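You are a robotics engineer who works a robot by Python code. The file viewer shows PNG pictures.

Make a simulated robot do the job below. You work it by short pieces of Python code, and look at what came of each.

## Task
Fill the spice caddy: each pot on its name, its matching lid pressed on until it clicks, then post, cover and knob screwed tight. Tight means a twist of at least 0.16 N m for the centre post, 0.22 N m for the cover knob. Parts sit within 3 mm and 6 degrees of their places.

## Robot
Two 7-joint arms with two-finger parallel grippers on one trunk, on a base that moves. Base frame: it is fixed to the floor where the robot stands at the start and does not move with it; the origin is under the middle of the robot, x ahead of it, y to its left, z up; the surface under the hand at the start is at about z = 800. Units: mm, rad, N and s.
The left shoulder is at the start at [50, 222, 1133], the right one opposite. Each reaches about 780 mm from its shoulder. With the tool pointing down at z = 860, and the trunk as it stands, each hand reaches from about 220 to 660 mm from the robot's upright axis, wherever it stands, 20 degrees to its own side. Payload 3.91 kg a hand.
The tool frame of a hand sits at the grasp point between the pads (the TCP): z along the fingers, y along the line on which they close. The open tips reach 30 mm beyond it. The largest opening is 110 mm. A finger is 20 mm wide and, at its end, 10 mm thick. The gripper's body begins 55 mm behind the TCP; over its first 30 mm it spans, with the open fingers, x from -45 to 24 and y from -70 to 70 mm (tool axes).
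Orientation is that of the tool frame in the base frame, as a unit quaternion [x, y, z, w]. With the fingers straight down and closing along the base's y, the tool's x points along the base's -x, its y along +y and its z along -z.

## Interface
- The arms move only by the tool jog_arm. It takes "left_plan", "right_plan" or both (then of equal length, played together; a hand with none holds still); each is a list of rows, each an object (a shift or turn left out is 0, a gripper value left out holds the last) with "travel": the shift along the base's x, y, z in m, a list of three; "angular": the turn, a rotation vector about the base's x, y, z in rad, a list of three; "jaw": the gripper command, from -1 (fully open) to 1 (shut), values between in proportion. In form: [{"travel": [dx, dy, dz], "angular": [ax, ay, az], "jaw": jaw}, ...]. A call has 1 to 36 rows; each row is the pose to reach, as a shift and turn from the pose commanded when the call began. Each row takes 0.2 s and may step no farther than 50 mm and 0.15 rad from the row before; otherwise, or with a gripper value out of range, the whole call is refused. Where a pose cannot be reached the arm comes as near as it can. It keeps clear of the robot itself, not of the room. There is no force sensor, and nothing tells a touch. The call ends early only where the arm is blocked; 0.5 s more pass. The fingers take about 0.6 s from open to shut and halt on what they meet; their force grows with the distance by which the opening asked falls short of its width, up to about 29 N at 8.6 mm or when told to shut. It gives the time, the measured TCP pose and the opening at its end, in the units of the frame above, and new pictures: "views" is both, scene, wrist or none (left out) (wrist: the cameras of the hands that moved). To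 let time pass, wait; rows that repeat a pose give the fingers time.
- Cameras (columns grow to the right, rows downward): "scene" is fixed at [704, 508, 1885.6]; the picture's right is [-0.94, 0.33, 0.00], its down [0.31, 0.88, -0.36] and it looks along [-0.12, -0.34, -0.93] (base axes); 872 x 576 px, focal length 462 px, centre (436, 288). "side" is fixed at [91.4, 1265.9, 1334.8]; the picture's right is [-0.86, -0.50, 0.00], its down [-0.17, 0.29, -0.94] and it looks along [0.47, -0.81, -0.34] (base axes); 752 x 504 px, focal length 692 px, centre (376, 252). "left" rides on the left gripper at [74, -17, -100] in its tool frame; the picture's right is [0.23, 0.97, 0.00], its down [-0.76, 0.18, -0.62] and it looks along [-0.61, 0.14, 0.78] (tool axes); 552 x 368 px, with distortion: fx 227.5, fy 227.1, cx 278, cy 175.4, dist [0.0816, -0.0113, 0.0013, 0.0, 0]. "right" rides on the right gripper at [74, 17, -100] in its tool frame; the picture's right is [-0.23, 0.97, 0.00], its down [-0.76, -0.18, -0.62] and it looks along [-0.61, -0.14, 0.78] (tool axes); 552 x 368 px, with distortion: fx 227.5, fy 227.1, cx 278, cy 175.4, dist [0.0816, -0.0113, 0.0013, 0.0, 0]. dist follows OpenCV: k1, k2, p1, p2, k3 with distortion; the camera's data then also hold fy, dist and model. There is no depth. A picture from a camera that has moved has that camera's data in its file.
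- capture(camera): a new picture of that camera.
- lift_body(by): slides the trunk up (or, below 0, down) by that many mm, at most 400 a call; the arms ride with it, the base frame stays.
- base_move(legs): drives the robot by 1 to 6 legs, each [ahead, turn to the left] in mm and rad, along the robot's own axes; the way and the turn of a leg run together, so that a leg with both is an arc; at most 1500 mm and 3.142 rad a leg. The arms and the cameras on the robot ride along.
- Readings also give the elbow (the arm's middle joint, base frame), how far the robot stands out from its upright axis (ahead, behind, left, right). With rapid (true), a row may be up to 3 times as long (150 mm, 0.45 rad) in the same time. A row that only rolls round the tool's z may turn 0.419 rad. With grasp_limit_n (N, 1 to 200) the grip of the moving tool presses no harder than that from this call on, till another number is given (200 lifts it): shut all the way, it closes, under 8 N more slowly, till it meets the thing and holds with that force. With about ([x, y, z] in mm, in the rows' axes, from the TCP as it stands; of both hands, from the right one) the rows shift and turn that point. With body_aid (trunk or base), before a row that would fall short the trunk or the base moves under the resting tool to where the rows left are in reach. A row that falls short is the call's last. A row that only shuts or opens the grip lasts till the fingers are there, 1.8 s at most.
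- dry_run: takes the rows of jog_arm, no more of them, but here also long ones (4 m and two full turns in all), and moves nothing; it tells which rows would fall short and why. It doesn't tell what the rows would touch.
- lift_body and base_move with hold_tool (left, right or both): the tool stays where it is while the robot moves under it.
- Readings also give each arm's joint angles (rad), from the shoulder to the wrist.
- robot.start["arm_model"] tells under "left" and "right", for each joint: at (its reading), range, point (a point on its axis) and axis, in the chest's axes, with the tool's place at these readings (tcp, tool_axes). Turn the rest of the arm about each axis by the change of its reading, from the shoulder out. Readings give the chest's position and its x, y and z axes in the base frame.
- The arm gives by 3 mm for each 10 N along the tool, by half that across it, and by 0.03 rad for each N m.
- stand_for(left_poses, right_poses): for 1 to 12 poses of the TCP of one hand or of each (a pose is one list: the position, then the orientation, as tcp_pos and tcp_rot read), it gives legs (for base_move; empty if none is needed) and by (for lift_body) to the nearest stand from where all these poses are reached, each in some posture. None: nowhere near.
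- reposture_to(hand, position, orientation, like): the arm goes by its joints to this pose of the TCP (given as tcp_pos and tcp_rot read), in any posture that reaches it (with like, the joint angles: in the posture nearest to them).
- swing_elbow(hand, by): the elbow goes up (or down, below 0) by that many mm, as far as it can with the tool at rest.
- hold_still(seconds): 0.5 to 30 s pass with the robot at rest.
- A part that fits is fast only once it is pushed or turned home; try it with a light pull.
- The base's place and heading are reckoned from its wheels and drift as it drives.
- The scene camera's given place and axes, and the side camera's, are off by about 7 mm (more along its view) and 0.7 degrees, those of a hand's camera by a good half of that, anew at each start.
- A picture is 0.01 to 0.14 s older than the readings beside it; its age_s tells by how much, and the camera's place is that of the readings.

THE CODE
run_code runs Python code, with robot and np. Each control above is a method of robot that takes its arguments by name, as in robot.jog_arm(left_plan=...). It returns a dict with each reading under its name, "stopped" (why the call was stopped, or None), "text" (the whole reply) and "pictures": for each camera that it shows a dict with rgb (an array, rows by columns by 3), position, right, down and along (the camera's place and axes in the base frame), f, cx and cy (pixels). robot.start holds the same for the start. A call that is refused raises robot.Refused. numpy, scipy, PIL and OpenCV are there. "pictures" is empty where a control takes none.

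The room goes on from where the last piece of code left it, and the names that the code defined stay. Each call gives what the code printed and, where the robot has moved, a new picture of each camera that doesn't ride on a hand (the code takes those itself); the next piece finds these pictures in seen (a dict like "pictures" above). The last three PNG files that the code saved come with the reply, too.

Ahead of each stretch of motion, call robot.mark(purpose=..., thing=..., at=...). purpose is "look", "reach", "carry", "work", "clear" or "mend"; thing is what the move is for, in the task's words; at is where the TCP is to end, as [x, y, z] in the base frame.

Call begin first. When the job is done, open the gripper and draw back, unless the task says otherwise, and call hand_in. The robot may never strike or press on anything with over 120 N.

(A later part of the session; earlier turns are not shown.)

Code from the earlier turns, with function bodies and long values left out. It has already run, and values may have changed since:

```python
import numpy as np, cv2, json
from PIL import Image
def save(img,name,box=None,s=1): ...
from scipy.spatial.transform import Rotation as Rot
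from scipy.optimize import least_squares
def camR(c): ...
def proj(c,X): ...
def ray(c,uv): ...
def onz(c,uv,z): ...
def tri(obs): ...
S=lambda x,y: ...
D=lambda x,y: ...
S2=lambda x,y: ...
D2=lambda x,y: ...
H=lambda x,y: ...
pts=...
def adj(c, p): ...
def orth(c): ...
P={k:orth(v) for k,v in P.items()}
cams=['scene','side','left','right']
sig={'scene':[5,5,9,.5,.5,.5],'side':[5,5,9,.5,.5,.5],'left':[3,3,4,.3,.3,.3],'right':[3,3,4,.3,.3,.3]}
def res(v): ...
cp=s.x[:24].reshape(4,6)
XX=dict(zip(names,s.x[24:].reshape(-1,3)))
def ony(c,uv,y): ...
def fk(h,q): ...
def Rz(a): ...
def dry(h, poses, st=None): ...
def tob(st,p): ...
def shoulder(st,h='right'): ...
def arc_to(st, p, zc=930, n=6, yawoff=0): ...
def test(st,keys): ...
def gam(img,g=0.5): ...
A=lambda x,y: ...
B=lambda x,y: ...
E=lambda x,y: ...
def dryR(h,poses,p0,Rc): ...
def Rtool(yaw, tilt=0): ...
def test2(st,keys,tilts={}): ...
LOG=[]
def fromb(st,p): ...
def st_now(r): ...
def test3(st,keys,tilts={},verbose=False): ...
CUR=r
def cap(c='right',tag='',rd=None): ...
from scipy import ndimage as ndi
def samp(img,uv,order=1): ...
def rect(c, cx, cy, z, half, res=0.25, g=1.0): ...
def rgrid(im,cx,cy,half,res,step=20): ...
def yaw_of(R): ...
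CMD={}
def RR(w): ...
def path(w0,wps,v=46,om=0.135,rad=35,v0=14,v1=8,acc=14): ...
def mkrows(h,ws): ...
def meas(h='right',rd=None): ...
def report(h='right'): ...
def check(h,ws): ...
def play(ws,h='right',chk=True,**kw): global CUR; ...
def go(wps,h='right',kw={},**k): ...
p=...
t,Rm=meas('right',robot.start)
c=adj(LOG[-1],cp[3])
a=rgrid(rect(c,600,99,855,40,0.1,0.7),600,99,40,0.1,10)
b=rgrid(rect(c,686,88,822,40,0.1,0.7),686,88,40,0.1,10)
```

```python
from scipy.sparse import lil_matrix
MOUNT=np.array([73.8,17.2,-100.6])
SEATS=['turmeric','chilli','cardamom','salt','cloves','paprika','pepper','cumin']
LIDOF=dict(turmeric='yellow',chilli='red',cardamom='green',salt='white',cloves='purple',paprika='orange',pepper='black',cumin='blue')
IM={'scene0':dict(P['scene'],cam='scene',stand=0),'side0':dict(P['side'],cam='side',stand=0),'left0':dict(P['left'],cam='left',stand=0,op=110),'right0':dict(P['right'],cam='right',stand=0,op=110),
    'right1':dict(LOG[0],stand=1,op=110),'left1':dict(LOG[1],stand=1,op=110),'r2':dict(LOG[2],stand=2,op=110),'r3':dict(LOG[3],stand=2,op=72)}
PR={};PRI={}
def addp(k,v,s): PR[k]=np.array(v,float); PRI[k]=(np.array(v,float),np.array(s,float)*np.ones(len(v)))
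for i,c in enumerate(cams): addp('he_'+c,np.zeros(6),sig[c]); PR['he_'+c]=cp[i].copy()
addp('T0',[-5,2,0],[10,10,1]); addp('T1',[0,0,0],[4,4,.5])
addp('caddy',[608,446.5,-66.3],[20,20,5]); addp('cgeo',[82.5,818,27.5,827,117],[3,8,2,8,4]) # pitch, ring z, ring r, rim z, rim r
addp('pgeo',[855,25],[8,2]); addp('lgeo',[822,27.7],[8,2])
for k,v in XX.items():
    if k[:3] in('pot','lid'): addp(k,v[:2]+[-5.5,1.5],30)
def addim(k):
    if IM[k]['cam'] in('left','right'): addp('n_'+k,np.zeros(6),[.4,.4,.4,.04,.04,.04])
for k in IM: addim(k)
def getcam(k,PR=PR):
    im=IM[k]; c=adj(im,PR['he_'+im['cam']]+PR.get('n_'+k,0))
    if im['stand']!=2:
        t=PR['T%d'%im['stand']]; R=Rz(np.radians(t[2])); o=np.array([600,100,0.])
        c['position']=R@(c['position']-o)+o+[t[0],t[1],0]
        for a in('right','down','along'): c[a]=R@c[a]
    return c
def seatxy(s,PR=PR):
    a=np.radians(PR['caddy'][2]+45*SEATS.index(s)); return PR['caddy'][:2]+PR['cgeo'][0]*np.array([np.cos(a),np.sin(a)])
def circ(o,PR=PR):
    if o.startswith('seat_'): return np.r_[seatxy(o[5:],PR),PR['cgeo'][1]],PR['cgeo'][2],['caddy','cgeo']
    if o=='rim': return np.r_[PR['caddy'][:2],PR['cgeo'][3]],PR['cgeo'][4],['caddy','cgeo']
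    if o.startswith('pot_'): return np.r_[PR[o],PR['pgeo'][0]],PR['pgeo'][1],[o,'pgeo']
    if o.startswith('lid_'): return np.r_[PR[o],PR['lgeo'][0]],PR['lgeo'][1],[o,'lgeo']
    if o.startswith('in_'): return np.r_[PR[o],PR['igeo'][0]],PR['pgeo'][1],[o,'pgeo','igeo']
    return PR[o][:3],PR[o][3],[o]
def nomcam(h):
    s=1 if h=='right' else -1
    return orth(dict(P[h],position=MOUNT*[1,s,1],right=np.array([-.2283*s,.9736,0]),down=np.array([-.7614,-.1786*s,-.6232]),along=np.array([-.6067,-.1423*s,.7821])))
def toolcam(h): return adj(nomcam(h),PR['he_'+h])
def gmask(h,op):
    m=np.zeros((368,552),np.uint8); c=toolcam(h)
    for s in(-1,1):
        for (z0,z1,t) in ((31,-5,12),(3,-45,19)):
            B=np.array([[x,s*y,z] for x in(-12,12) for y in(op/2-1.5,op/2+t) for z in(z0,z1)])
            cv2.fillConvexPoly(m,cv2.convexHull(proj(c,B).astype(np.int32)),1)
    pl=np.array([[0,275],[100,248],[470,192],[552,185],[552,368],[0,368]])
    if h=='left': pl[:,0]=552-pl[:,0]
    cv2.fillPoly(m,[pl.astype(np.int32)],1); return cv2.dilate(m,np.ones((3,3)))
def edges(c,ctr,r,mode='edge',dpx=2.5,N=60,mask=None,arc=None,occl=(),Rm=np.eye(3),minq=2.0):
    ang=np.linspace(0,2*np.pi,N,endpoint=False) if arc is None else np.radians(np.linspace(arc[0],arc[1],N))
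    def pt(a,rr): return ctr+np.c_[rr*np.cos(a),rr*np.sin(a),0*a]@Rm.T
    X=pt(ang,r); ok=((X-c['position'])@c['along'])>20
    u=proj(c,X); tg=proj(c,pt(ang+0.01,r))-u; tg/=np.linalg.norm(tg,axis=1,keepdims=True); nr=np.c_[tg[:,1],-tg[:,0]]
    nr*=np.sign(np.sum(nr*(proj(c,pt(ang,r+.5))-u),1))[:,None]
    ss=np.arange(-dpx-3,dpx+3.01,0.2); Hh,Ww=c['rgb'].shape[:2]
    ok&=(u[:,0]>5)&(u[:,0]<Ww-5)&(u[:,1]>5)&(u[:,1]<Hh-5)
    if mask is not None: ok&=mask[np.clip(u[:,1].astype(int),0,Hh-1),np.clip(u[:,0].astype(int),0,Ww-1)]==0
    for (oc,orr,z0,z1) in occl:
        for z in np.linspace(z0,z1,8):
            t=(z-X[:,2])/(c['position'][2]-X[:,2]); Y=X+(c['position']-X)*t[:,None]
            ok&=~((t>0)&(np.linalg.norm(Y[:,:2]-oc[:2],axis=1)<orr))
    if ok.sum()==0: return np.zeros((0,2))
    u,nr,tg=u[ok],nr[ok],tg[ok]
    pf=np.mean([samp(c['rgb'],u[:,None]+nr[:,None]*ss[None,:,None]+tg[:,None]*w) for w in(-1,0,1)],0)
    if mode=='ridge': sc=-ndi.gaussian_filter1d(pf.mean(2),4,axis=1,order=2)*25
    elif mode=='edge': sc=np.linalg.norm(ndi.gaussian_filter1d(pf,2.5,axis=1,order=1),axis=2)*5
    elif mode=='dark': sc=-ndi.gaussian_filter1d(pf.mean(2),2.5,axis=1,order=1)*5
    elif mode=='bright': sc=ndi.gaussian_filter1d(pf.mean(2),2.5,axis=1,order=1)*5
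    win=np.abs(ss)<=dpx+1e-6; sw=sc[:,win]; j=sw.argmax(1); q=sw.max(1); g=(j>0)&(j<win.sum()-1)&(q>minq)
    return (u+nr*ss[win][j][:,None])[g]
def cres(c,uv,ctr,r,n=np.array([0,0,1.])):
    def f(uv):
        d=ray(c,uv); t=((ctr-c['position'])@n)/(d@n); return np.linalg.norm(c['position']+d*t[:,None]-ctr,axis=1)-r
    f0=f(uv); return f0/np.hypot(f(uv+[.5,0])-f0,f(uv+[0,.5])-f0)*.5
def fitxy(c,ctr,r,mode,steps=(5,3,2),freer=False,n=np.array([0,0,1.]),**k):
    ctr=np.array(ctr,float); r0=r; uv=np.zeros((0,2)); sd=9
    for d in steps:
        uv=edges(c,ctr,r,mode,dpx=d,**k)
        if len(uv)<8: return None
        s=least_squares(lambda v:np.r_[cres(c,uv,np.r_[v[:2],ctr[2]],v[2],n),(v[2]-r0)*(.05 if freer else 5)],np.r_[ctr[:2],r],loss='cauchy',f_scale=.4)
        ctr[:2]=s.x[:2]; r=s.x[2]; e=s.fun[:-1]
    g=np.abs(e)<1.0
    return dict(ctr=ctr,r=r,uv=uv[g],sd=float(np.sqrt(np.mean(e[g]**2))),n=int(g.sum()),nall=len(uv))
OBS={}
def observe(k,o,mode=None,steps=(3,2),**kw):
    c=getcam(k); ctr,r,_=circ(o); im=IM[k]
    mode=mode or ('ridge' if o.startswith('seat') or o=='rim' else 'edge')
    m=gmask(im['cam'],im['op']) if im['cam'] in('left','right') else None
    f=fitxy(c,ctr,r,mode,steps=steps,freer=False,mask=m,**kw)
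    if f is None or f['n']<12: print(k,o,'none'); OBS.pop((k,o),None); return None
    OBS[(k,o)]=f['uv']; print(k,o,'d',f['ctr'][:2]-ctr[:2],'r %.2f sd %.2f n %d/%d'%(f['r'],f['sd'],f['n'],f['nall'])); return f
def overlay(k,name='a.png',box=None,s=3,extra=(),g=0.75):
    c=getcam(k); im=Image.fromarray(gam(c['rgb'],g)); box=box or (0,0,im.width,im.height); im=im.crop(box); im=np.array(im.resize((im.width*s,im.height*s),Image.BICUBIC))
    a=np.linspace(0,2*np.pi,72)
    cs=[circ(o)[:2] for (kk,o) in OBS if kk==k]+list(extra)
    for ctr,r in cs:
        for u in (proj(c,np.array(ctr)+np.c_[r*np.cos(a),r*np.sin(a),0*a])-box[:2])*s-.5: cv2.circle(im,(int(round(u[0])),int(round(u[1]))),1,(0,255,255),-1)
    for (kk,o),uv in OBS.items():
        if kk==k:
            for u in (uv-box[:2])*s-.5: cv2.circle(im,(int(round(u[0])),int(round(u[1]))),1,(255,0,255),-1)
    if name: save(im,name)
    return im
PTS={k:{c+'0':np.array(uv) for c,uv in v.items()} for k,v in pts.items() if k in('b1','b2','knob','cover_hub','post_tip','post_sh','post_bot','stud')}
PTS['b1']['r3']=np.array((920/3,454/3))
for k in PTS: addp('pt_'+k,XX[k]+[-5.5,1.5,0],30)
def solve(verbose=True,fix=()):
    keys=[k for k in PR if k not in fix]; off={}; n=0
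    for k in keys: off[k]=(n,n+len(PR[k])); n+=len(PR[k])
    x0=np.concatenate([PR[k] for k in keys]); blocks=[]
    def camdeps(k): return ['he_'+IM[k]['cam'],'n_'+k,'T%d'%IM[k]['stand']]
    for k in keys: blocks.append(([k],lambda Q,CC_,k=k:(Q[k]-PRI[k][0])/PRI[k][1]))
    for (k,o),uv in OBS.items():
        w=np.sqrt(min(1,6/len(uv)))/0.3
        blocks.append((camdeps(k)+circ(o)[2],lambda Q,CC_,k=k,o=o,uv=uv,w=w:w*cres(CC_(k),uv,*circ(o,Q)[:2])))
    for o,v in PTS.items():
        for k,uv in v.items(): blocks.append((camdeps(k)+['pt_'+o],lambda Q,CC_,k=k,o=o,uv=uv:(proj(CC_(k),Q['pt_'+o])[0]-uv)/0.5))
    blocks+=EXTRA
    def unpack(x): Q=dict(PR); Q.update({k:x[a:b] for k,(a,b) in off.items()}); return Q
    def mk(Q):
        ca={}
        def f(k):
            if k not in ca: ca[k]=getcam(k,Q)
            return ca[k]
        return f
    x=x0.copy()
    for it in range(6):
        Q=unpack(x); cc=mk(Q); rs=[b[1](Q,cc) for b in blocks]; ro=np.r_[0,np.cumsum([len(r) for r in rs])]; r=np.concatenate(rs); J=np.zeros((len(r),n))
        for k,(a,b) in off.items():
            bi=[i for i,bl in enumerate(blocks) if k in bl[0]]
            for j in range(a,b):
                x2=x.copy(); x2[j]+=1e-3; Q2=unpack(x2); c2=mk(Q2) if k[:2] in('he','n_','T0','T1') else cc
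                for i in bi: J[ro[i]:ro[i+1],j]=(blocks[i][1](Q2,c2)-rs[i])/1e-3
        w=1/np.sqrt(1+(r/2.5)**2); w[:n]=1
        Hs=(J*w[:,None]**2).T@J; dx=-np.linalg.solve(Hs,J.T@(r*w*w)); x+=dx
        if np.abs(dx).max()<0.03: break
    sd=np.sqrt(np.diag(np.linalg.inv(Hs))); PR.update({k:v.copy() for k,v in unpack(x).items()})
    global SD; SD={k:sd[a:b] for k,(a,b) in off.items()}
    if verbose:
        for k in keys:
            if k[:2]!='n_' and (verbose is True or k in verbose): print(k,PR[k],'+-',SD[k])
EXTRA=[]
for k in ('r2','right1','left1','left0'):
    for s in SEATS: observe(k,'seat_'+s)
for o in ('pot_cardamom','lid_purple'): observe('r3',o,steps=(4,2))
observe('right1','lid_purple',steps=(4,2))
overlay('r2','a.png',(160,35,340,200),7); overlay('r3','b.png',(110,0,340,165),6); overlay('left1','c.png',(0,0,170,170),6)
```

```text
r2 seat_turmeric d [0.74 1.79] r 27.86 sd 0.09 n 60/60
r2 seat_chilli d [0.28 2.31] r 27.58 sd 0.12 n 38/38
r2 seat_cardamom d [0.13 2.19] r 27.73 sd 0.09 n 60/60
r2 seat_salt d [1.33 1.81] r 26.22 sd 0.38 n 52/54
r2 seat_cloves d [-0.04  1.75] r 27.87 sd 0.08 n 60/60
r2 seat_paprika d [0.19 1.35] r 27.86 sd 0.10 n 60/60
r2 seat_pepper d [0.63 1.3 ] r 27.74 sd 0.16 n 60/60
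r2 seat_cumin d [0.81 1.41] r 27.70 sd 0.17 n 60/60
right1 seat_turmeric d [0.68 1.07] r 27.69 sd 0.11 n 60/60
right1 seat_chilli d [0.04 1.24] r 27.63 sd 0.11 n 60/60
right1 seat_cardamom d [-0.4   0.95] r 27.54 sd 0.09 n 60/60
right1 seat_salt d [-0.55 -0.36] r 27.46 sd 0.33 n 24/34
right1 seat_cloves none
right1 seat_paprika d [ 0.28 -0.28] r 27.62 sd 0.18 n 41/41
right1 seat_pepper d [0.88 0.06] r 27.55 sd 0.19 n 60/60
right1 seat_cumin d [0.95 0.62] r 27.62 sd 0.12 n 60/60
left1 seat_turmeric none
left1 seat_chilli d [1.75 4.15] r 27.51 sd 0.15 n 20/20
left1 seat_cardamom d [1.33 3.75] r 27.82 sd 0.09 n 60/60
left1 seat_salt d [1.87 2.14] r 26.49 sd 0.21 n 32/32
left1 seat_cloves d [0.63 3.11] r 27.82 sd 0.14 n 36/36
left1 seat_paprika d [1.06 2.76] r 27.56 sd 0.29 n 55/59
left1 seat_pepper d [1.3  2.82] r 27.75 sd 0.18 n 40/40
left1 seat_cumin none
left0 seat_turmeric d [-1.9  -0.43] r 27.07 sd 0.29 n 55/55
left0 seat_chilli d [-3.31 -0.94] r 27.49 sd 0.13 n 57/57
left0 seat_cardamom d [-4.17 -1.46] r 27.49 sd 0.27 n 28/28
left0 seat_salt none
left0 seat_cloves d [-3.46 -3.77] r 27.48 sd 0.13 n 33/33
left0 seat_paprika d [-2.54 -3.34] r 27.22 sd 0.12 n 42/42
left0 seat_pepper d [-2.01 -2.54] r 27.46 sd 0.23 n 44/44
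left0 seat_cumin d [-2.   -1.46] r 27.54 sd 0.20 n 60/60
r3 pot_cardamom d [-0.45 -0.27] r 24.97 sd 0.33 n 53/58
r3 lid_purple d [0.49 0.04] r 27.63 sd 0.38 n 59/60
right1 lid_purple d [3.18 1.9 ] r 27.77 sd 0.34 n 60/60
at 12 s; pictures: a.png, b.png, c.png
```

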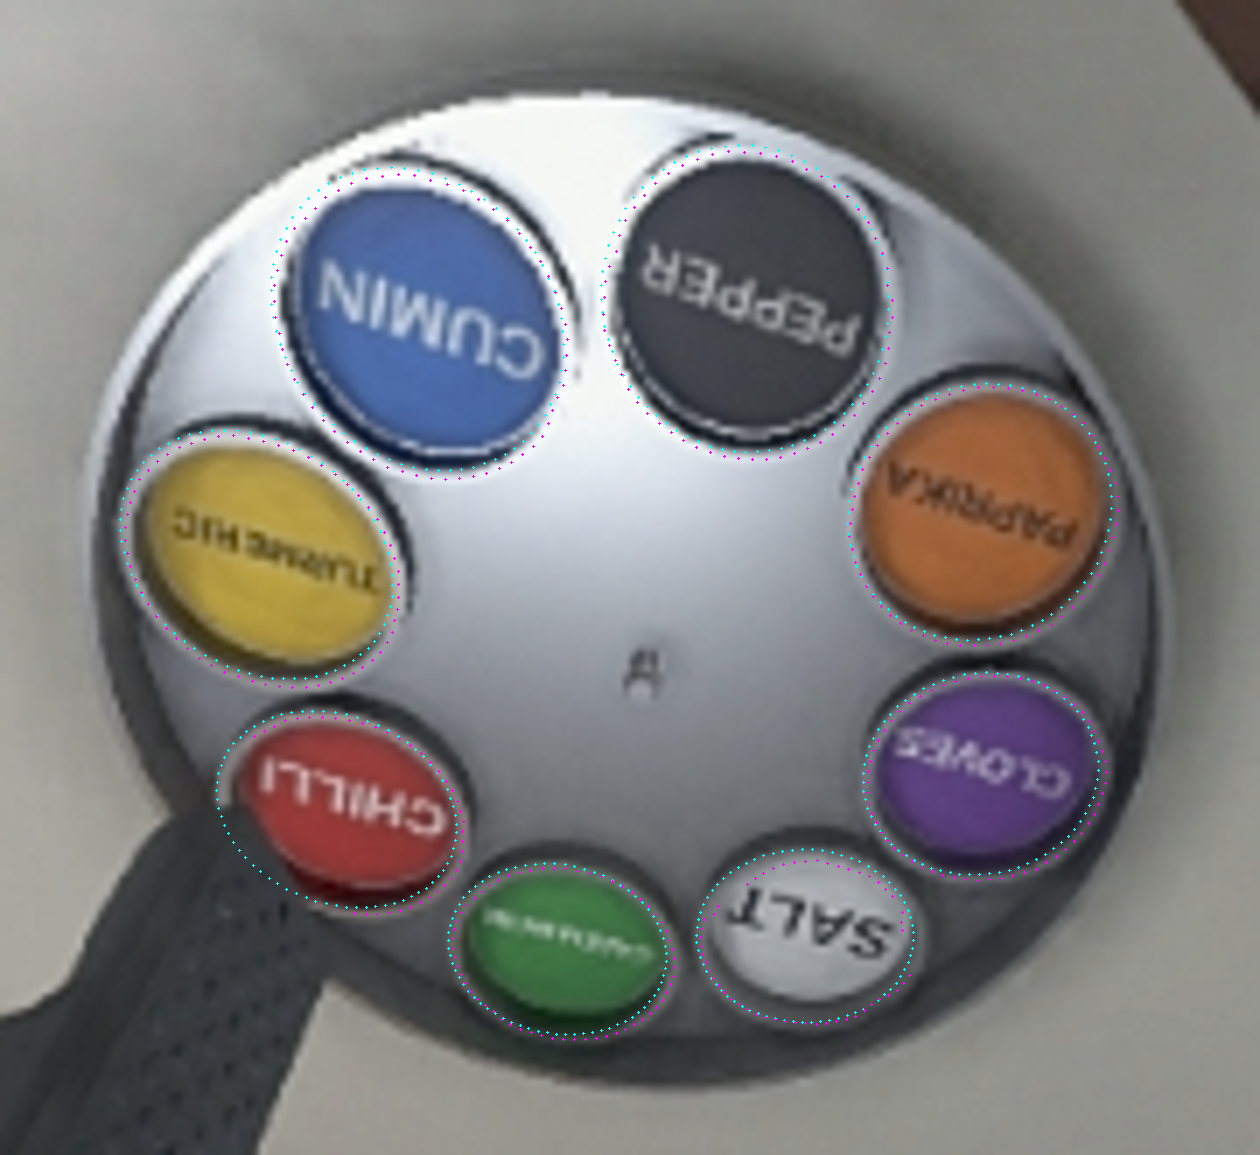

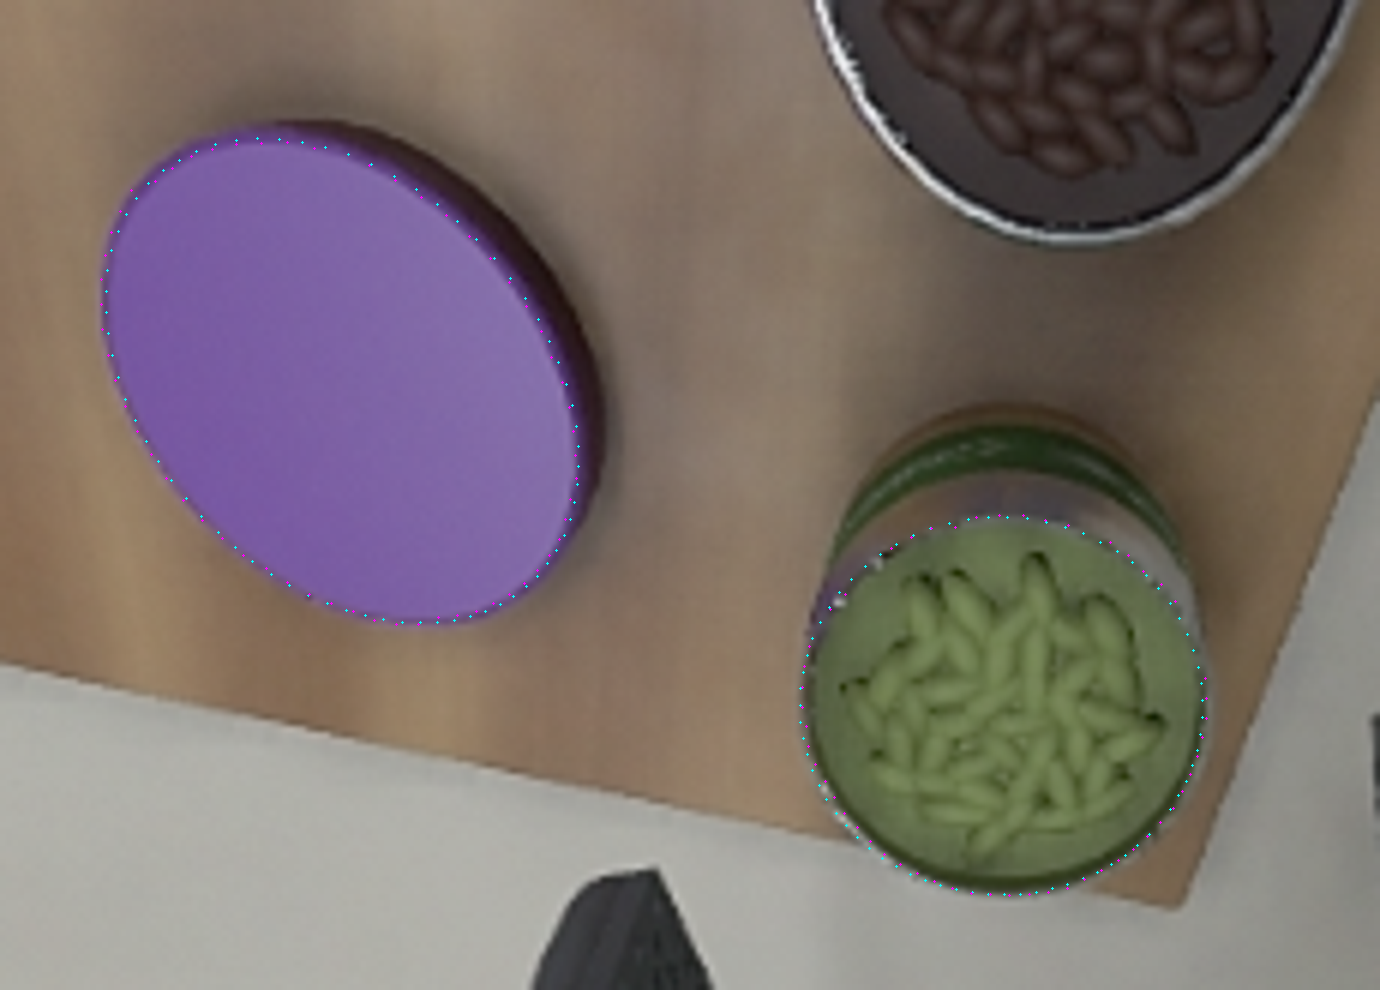

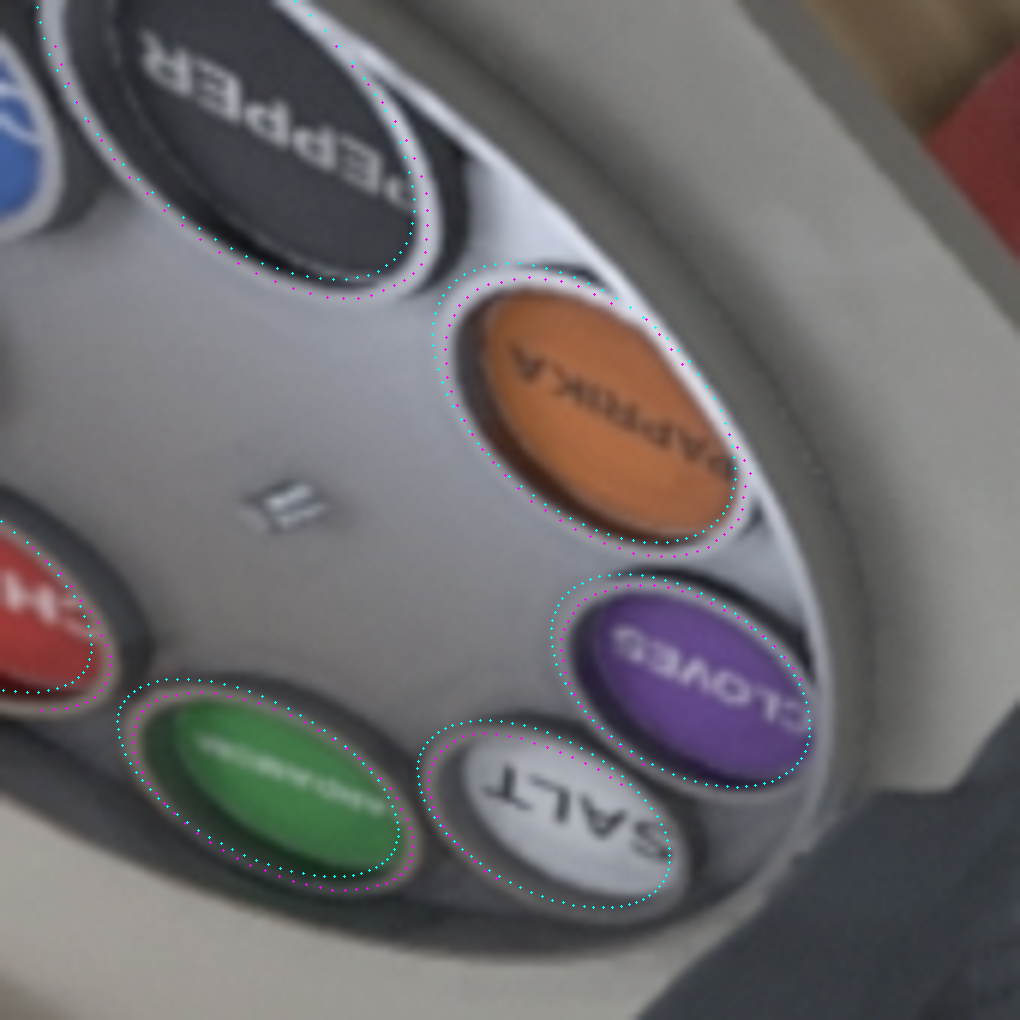

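```python
for k in list(OBS):
    if k[1]=='seat_salt': OBS.pop(k)
def crop(img,cx,cy,h=16,s=16,g=0.6):
    im=np.array(Image.fromarray(gam(img,g)).crop((cx-h,cy-h,cx+h,cy+h)).resize((2*h*s,2*h*s),Image.BICUBIC)); cv2.putText(im,f'{cx-h},{cy-h}',(4,16),0,.6,(255,255,0),1); return im
i3=IM['r3']['rgb']; i2=IM['r2']['rgb']; i1=IM['right1']['rgb']; i0=IM['right0']['rgb']
save(np.vstack([np.hstack([crop(i3,220,156,20,14),crop(i3,343,129,20,14)]),np.hstack([crop(i1,198,162,20,14),crop(i1,374,123,20,14)])]),'a.png')
tc=toolcam('right')
for op in(72,110):
    print(op,proj(tc,[[10,-op/2,30],[-10,-op/2,30],[10,op/2,30],[-10,op/2,30]]))
```

```text
72 [[220.74 139.5 ]
 [231.77 163.74]
 [332.09 115.17]
 [334.61 143.16]]
110 [[193.49 145.19]
 [206.53 168.71]
 [365.03 107.66]
 [364.77 137.02]]
at 12 s; pictures: a.png
```

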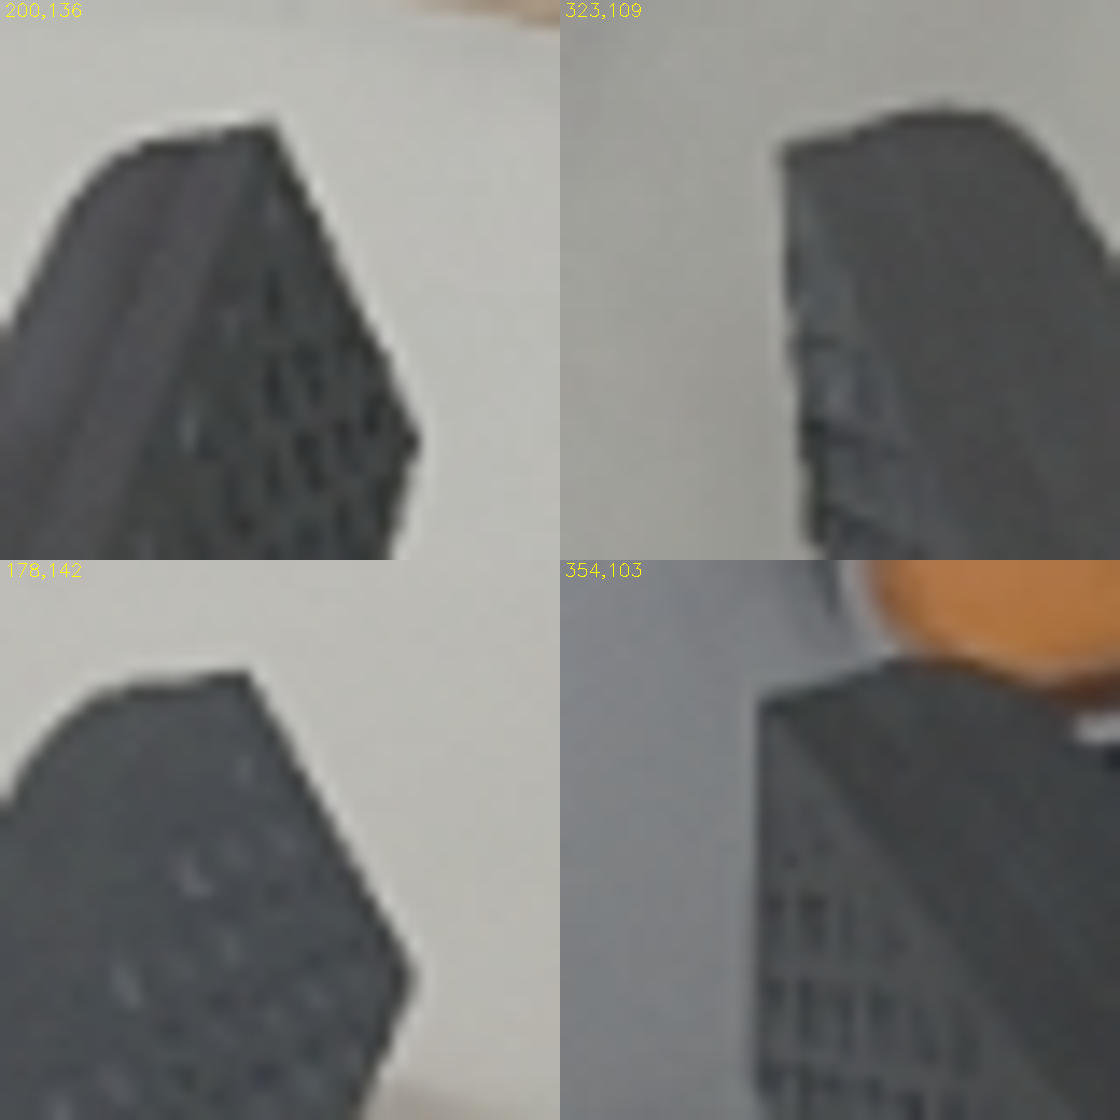

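```python
for k,v in pts.items():
    if k[:3] in('pot','lid'):
        for c,uv in v.items():
            EXTRA.append((['he_'+c,'n_'+c+'0','T0']+circ(k)[2],lambda Q,CC_,k=k,c=c,uv=np.array(uv):(proj(CC_(c+'0'),circ(k,Q)[0])[0]-uv)/(0.35 if c in('scene','side') else 0.7)))
for s_ in SEATS:
    if s_!='salt': observe('scene0','seat_'+s_,steps=(1.6,1.2)); observe('side0','seat_'+s_,steps=(2,1.4))
solve()
tc=toolcam('right')
FP={72:[(219.6,144.6),(230.1,167.3),(338.6,119.6)],110:[(195.7,149.7),(207.8,171.6),(368.1,113.3),(368.1,140.9)]}
for op,v in FP.items():
    for z in(25,30): print(op,z,onz(tc,v,z).tolist().__repr__()[:0],np.round(onz(tc,v,z)[:,:2],1).tolist())
```

```text
scene0 seat_turmeric d [-0.15  1.21] r 27.86 sd 0.16 n 60/60
side0 seat_turmeric d [-2.6   5.06] r 27.07 sd 0.34 n 60/60
scene0 seat_chilli d [-0.14  1.53] r 27.61 sd 0.11 n 60/60
side0 seat_chilli d [-3.05  5.42] r 27.48 sd 0.14 n 51/52
scene0 seat_cardamom d [-0.37  1.73] r 27.54 sd 0.11 n 60/60
side0 seat_cardamom d [-3.33  5.27] r 27.50 sd 0.21 n 60/60
scene0 seat_cloves d [-0.93  1.32] r 27.71 sd 0.16 n 60/60
side0 seat_cloves d [-3.08  4.51] r 27.52 sd 0.25 n 45/46
scene0 seat_paprika d [-1.08  0.9 ] r 27.62 sd 0.13 n 60/60
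side0 seat_paprika d [-2.82  4.65] r 27.49 sd 0.23 n 44/48
scene0 seat_pepper d [-0.46  1.  ] r 27.68 sd 0.16 n 59/59
side0 seat_pepper d [-3.04  5.25] r 27.52 sd 0.20 n 59/60
scene0 seat_cumin d [-0.17  1.04] r 27.71 sd 0.14 n 60/60
side0 seat_cumin d [-2.82  5.35] r 27.50 sd 0.15 n 55/56
he_scene [ 4.59 -0.85 -8.32  0.68  0.76 -0.09] +- [3.87 3.15 3.44 0.15 0.19 0.14]
he_side [-0.22 -0.7  -0.18  0.12 -0.27 -0.14] +- [3.35 2.32 4.67 0.06 0.12 0.09]
he_left [-2.2   0.15  0.89  0.2   0.06  0.21] +- [1.75 1.66 1.89 0.11 0.1  0.11]
he_right [-1.14 -1.1  -0.91 -0.04 -0.13  0.26] +- [1.22 1.48 1.78 0.12 0.12 0.11]
T0 [-2.78  1.52 -0.02] +- [1.86 2.04 0.13]
T1 [-0.64 -0.16 -0.1 ] +- [0.97 0.77 0.1 ]
caddy [609.04 446.45 -66.07] +- [1.02 0.94 0.14]
cgeo [ 82.86 815.01  27.83 827.   117.  ] +- [0.23 2.05 0.08 8.   4.  ]
pgeo [854.49  24.92] +- [2.06 0.16]
lgeo [821.22  27.65] +- [2.09 0.14]
pot_salt [ 594.14 -340.05] +- [1.96 2.19]
pot_pepper [ 828.76 -280.46] +- [1.82 2.  ]
pot_turmeric [ 908.64 -241.36] +- [1.78 1.98]
pot_paprika [ 764.29 -152.28] +- [1.55 1.68]
pot_cumin [ 699.62 -112.32] +- [1.47 1.49]
pot_chilli [587.92 -60.64] +- [1.38 1.4 ]
pot_cloves [607.41  20.57] +- [1.27 1.33]
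pot_cardamom [600.84  97.72] +- [1.05 1.03]
lid_red [ 751.21 -339.09] +- [1.93 2.12]
lid_green [ 651.44 -269.99] +- [1.78 1.84]
lid_yellow [ 599.61 -152.09] +- [1.57 1.62]
lid_black [688.95 -17.12] +- [1.29 1.3 ]
lid_purple [688.02  87.09] +- [0.91 0.99]
lid_blue [ 749.32 -237.6 ] +- [1.71 1.87]
lid_white [ 830.54 -211.42] +- [1.69 1.84]
lid_orange [ 907.39 -324.46] +- [1.96 2.21]
pt_knob [ 579.69 -273.65  828.6 ] +- [1.91 2.03 2.48]
pt_cover_hub [862.48  -6.31 840.34] +- [1.6  2.   2.57]
pt_post_tip [ 921.76 -186.46  893.02] +- [1.93 2.52 2.64]
pt_post_sh [ 921.95 -188.19  859.91] +- [1.94 2.56 2.69]
pt_post_bot [ 923.12 -189.35  809.31] +- [1.98 2.63 2.77]
pt_b1 [560.12 148.48 807.57] +- [1.1  1.08 2.12]
pt_b2 [ 535.25 -366.48  807.97] +- [2.13 2.46 2.66]
pt_stud [609.75 445.25 814.98] +- [1.3  1.38 2.31]
72 25  [[10.9, -37.0], [-7.5, -37.0], [10.4, 37.5]]
72 30  [[8.4, -39.1], [-10.8, -39.1], [7.8, 38.3]]
110 25  [[10.9, -53.2], [-7.4, -53.2], [10.2, 53.9], [-8.4, 54.2]]
110 30  [[8.3, -56.0], [-10.7, -56.0], [7.6, 55.4], [-11.7, 55.7]]
at 12 s; pictures: none, as the robot has not moved
```

```python
p=cap('right','again'); print(p['position'],LOG[3]['position'],p['age_s'])
save(np.vstack([np.hstack([crop(i3,220,156,20,14),crop(i3,343,129,20,14)]),np.hstack([crop(p['rgb'],220,156,20,14),crop(p['rgb'],343,129,20,14)])]),'a.png')
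save(np.vstack([gam(i3[90:260,100:500],.5),gam(i1[90:260,100:500],.5)]),'b.png',None,4)
print([ (q['position'],q['cam']) for q in LOG])
```

```text
[ 613.2   24.7 1013.3] [ 613.2   24.7 1013.3] 0.115
[(array([ 505.9,  277.6, 1137.9]), 'right'), (array([ 287.4,  542.1, 1152.2]), 'left'), (array([ 454.8,  362.9, 1140.5]), 'right'), (array([ 613.2,   24.7, 1013.3]), 'right'), (array([ 613.2,   24.7, 1013.3]), 'right')]
at 12 s; pictures: a.png, b.png
```

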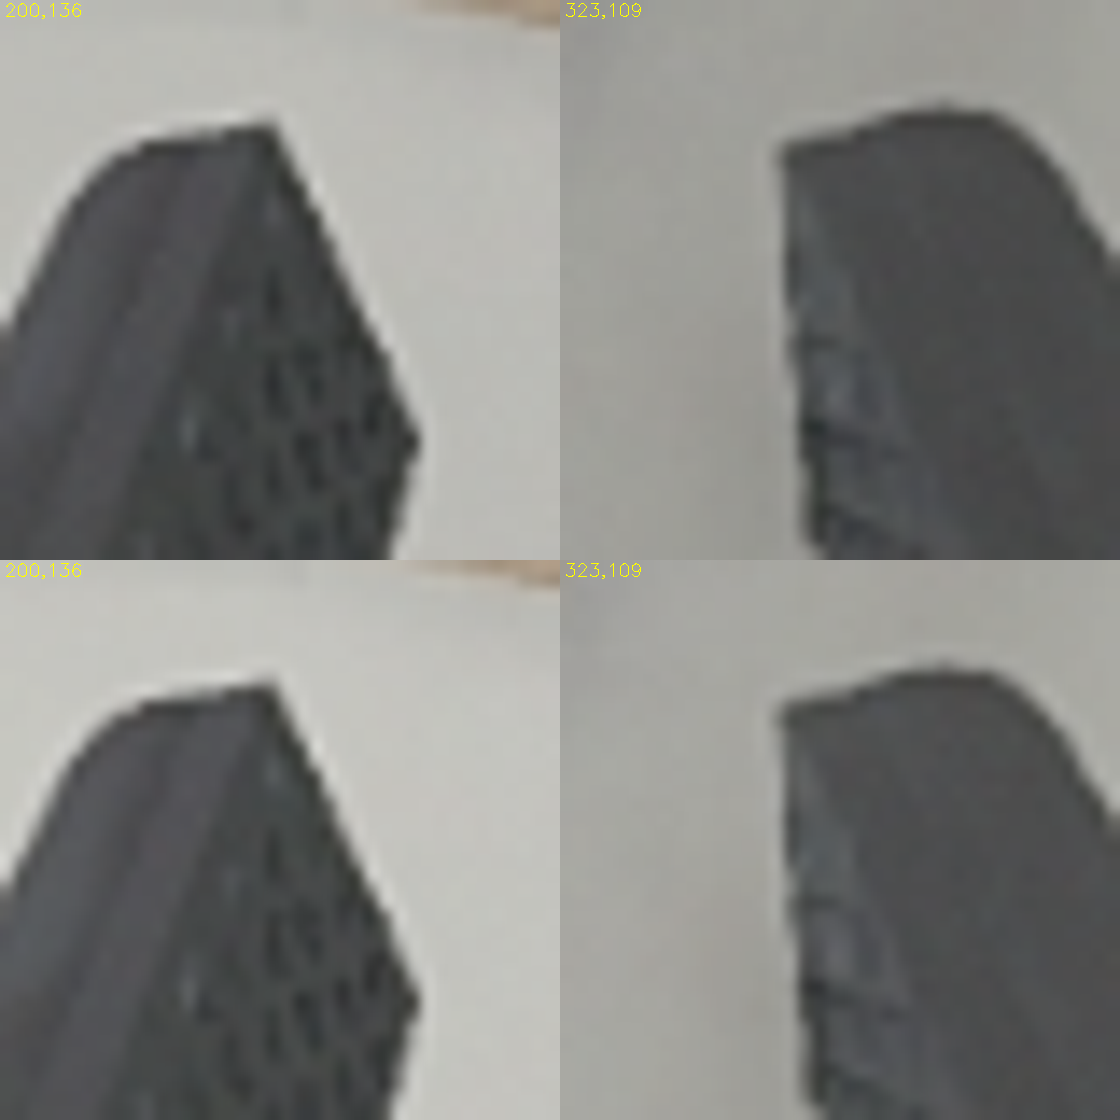

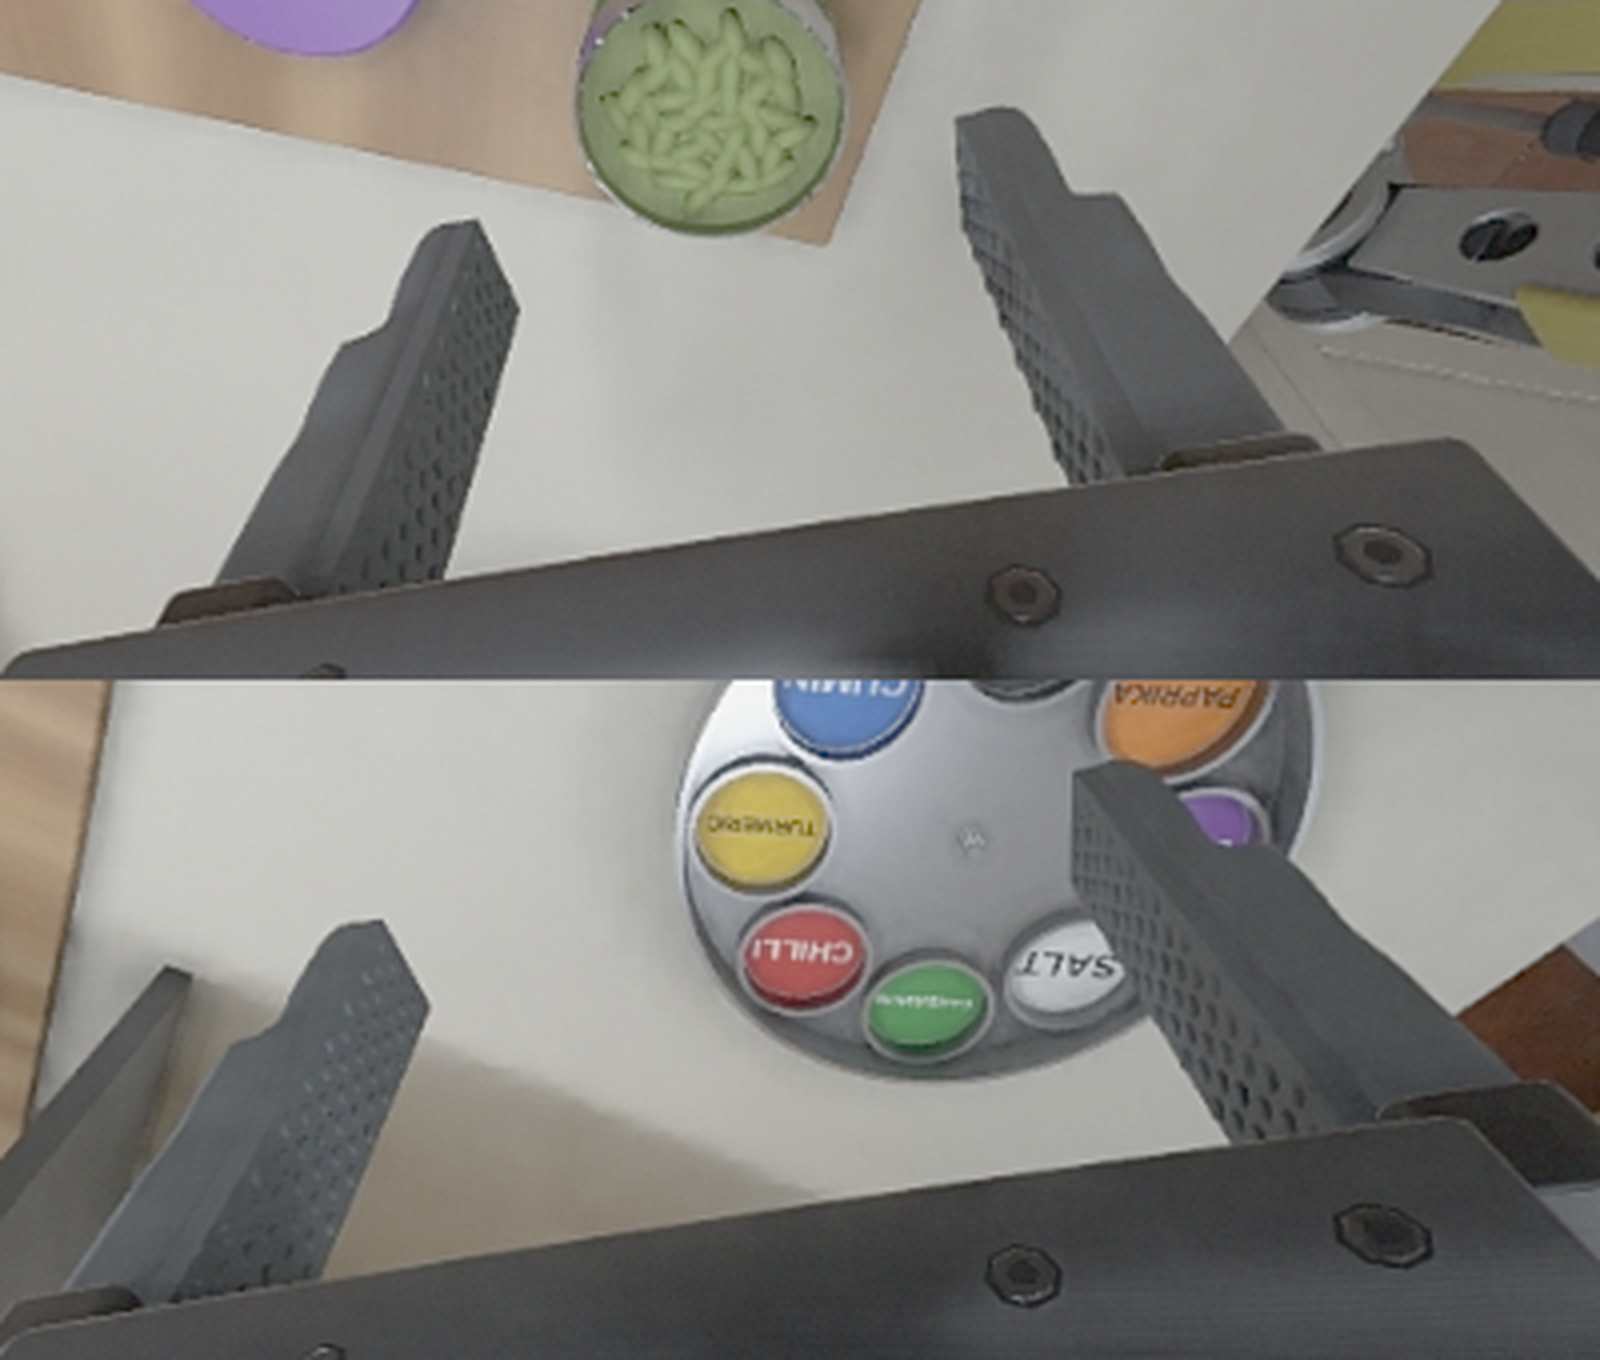

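```python
addp('fing',[29.5,19.5,111,77],[0.8,1,2,5])
def fres(Q,CC_):
    zt,w,g1,g2=Q['fing']; tc=adj(nomcam('right'),Q['he_right'])
    X=[[w/2,-g2/2,zt],[-w/2,-g2/2,zt],[w/2,g2/2,zt],[w/2,-g1/2,zt],[-w/2,-g1/2,zt],[w/2,g1/2,zt],[-w/2,g1/2,zt]]
    return (proj(tc,X)-np.array(FP[72]+FP[110])).ravel()/0.5
EXTRA.append((['fing','he_right'],fres))
def fuse(p):
    # average the picture's camera place with the one that follows from the TCP reading
    h=p['cam']; Rt=camR(p).T@camR(nomcam(h)); q=dict(p)
    q['Rt']=Rt; t1=p['position']-Rt@nomcam(h)['position']; t2=np.array(p['read'][h+'_tcp_pos'])
    q['tcp']=(t1+t2)/2; q['position']=q['tcp']+Rt@nomcam(h)['position']; q['dt']=t1-t2
    return q
def look(k,h='right'):
    p=fuse(cap(h,k)); p.update(stand=2,op=CUR[h+'_opening']+3,cmd=CMD[h].copy()); IM[k]=p; addim(k)
    print(k,'tcp',p['tcp'],'dt',p['dt'],'rot err mrad',1000*Rot.from_matrix(p['Rt']@RR(CMD[h]).T).as_rotvec()); return p
for k in('r2','r3'): IM[k]=fuse(IM[k])
IM['right0']=fuse(dict(IM['right0'],read=robot.start)); IM['left0']=fuse(dict(IM['left0'],read=robot.start))
solve(['he_right','T0','caddy','cgeo','pgeo','lgeo','pot_cardamom','fing','pt_b1'])
x,y=PR['pot_cardamom']
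robot.mark(purpose='reach',thing='cardamom pot',at=[x,y,863])
ws=path(CMD['right'],[[x+.7,y,863,114,0,66]]); 
play(ws); p=look('r4'); f=observe('r4','pot_cardamom',steps=(4,2)); observe('r4','lid_purple',steps=(4,2)); overlay('r4','a.png',(100,0,460,240),4)
```

```text
he_right [-1.22 -2.15 -1.29 -0.06 -0.07  0.11] +- [0.34 0.58 1.38 0.12 0.11 0.08]
T0 [-1.58  0.28  0.05] +- [1.19 1.38 0.13]
caddy [608.17 445.75 -65.91] +- [0.65 0.75 0.11]
cgeo [ 82.87 814.55  27.83 827.   117.  ] +- [0.2  1.3  0.07 8.   4.  ]
pgeo [853.89  24.99] +- [1.28 0.15]
lgeo [820.66  27.72] +- [1.27 0.11]
pot_cardamom [600.94  96.79] +- [0.43 0.76]
pt_b1 [560.09 147.49 806.9 ] +- [0.57 0.84 1.33]
fing [ 29.39  18.99 110.73  76.93] +- [0.76 0.32 1.03 0.79]
right t 13.3 cmd [601.64  96.79 863.   114.     0.    66.  ] meas [600.9  97.3 861.8] err [-0.74  0.51 -1.2 ] rot err mrad [5.53 1.18 1.43] open 66.0
   q [1.108, 1.819, -1.517, 2.344, 1.37, -1.208, -0.452] elbow [570.7, -169.8, 1156.7] chest [146.1, 117.0, 1131.4] stopped None
r4 tcp [600.4   97.62 862.38] dt [-1.    0.64  1.16] rot err mrad [4.27 2.67 0.35]
r4 pot_cardamom d [0.02 0.32] r 25.09 sd 0.40 n 48/54
r4 lid_purple d [ 0.77 -0.52] r 27.87 sd 0.42 n 50/60
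at 13 s; pictures: scene, side, a.png
```

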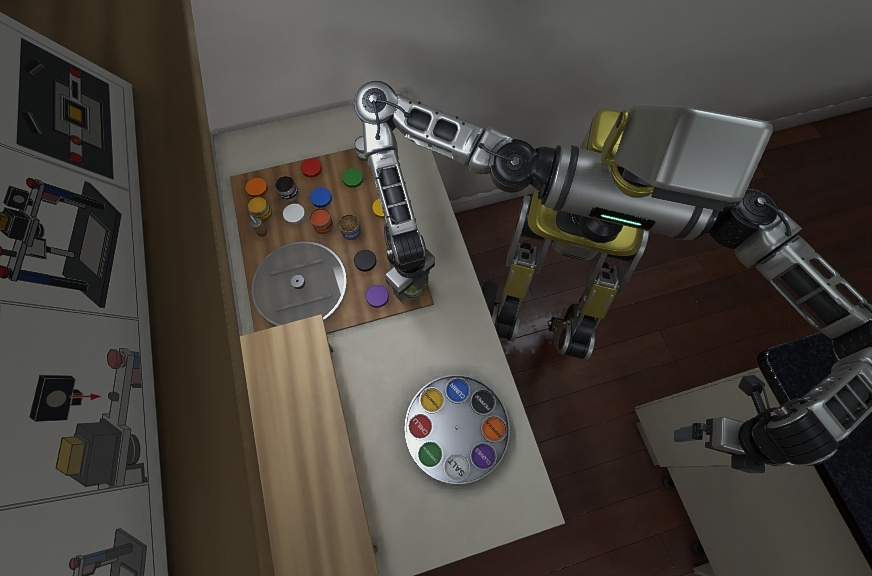

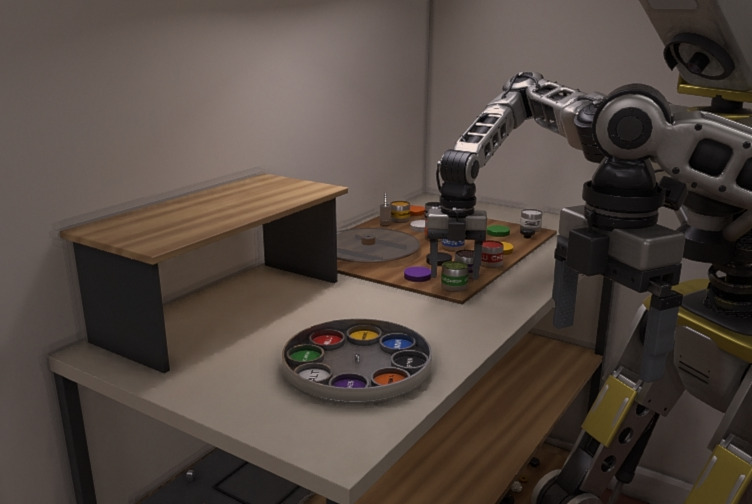

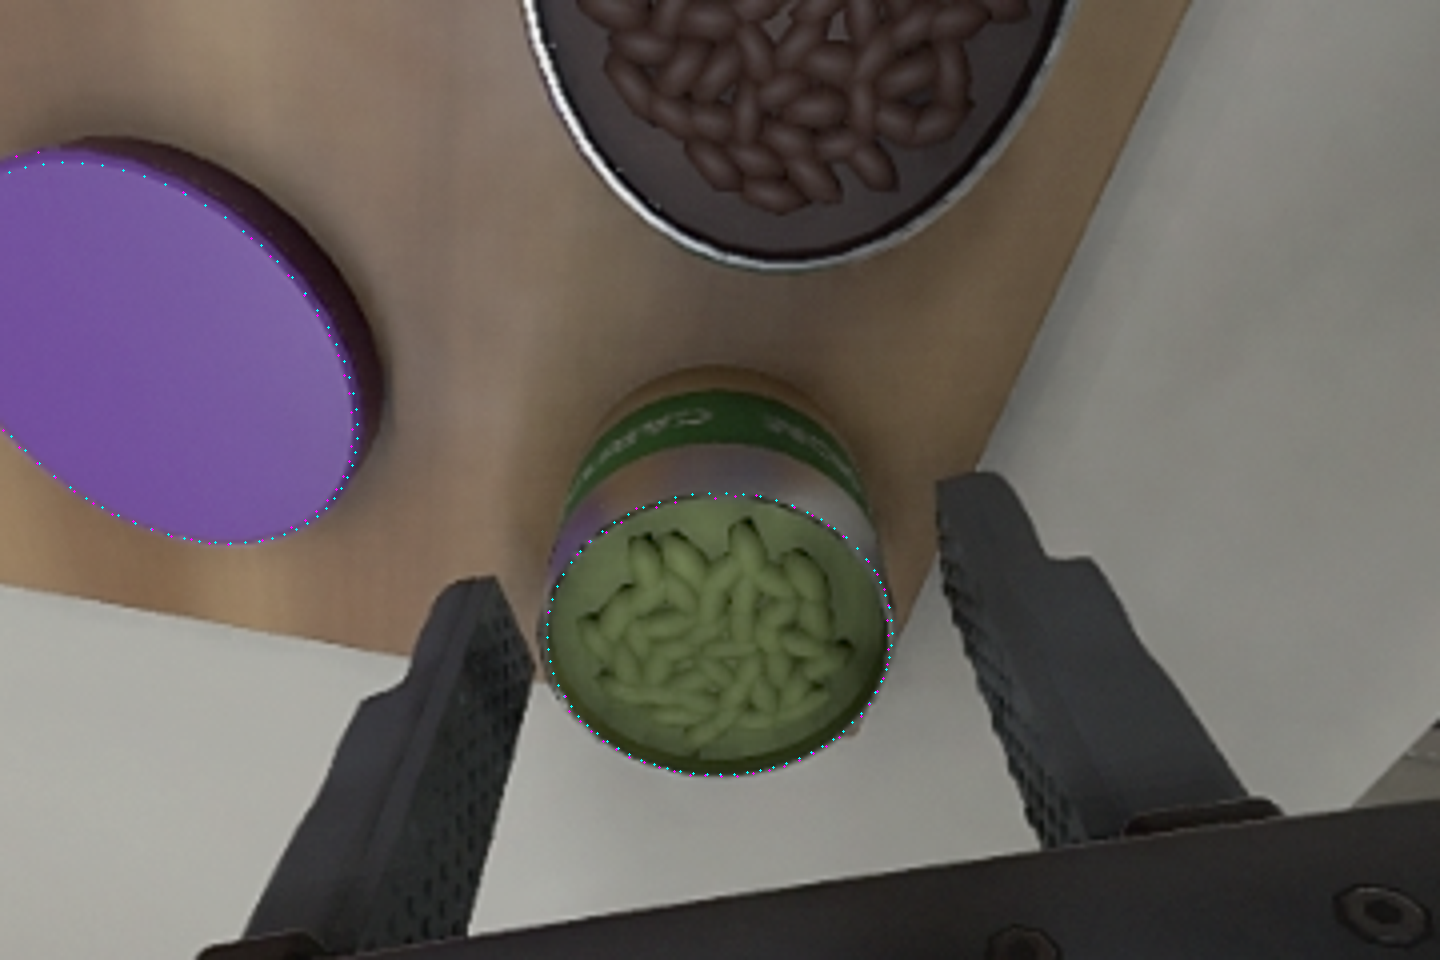

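```python
def grip(op,h='right',n=1,**kw):
    w=CMD[h].copy(); w[5]=op; return play([w]*n,h,chk=False,**kw)
def inhand(k,r,z0,mode='edge',xy=(0,0),h='right',steps=(5,3,2),Rm=np.eye(3),**kw):
    # fit a circle of known radius in the tool frame (x, y, z free)
    c=dict(toolcam(h),rgb=IM[k]['rgb']); ctr=np.array([xy[0],xy[1],z0],float); n=Rm[:,2]; m=gmask(h,IM[k]['op']) if kw.pop('mask',True) else None
    for d in steps:
        uv=edges(c,ctr,r,mode,dpx=d,N=90,mask=m,Rm=Rm,**kw)
        s=least_squares(lambda v:np.r_[cres(c,uv,v,r,n),(v[2]-z0)*1.0],ctr,loss='cauchy',f_scale=.4); ctr=s.x
    e=s.fun[:-1]; print(k,'in hand',ctr,'sd %.2f n %d/%d'%(np.sqrt(np.mean(e[abs(e)<1]**2)),(abs(e)<1).sum(),len(e))); return ctr
solve(['he_right','caddy','cgeo','pgeo','lgeo','pot_cardamom'])
grip(36)
p=look('r5'); zin=p['tcp'][2]-PR['pgeo'][0]; inhand('r5',PR['pgeo'][1],zin)
sx,sy=seatxy('cardamom')
robot.mark(purpose='carry',thing='cardamom pot',at=[sx,sy,863])
go([[x+.7,y,900,114,0,36],[sx,sy,900,114,0,36],[sx,sy,885,114,0,36]],rad=25)
p=look('r6'); inhand('r6',PR['pgeo'][1],zin)
def heldocc(k,r=26.5,z0=0,z1=60):
    t=IM[k]['tcp']; return [(t,r,t[2]-z1,t[2]-z0)]
for s_ in SEATS:
    if s_!='salt': observe('r6','seat_'+s_,occl=heldocc('r6'))
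overlay('r6','a.png',(60,0,500,240),3)
```

```text
he_right [-0.99 -2.16 -0.85 -0.05 -0.15  0.08] +- [0.33 0.57 1.35 0.11 0.11 0.08]
caddy [608.35 445.44 -65.92] +- [0.63 0.73 0.11]
cgeo [ 82.78 814.59  27.8  827.   117.  ] +- [0.19 1.27 0.07 8.   4.  ]
pgeo [854.16  24.86] +- [1.24 0.13]
lgeo [820.7   27.74] +- [1.24 0.1 ]
pot_cardamom [600.98  96.79] +- [0.33 0.71]
right t 13.8 cmd [601.64  96.79 863.   114.     0.    36.  ] meas [600.9  97.2 861.7] err [-0.74  0.41 -1.3 ] rot err mrad [5.53 1.18 1.43] open 51.0
   q [1.108, 1.819, -1.517, 2.344, 1.368, -1.208, -0.452] elbow [570.7, -169.8, 1156.7] chest [146.1, 117.0, 1131.4] stopped None
r5 tcp [600.4   97.51 862.27] dt [-0.99  0.62  1.14] rot err mrad [4.09 2.66 0.3 ]
r5 in hand [0.33 0.   8.23] sd 0.34 n 57/63
right t 16.7 cmd [683.93 479.21 885.   114.     0.    36.  ] meas [682.7 480.4 883.8] err [-1.23  1.19 -1.2 ] rot err mrad [ 3.35 -2.18  1.43] open 51.0
   q [1.386, 0.417, -1.375, 0.794, 1.365, -1.534, -0.651] elbow [597.7, 203.6, 1087.8] chest [144.8, 116.4, 1135.8] stopped None
r6 tcp [682.16 480.33 884.19] dt [-1.09 -0.13  0.77] rot err mrad [ 2.74 -2.37  1.62]
r6 in hand [-0.03 -0.43  9.11] sd 0.29 n 59/61
r6 seat_turmeric none
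r6 seat_chilli d [-0.83  0.99] r 27.39 sd 0.12 n 35/35
r6 seat_cardamom d [-0.03  0.74] r 27.79 sd 0.38 n 19/23
r6 seat_cloves d [-1.93  1.22] r 27.83 sd 0.44 n 25/25
r6 seat_paprika d [-1.36  1.53] r 28.04 sd 0.34 n 48/59
r6 seat_pepper d [-2.27 -0.38] r 28.40 sd 0.26 n 25/31
r6 seat_cumin none
at 17 s; pictures: scene, side, a.png
```

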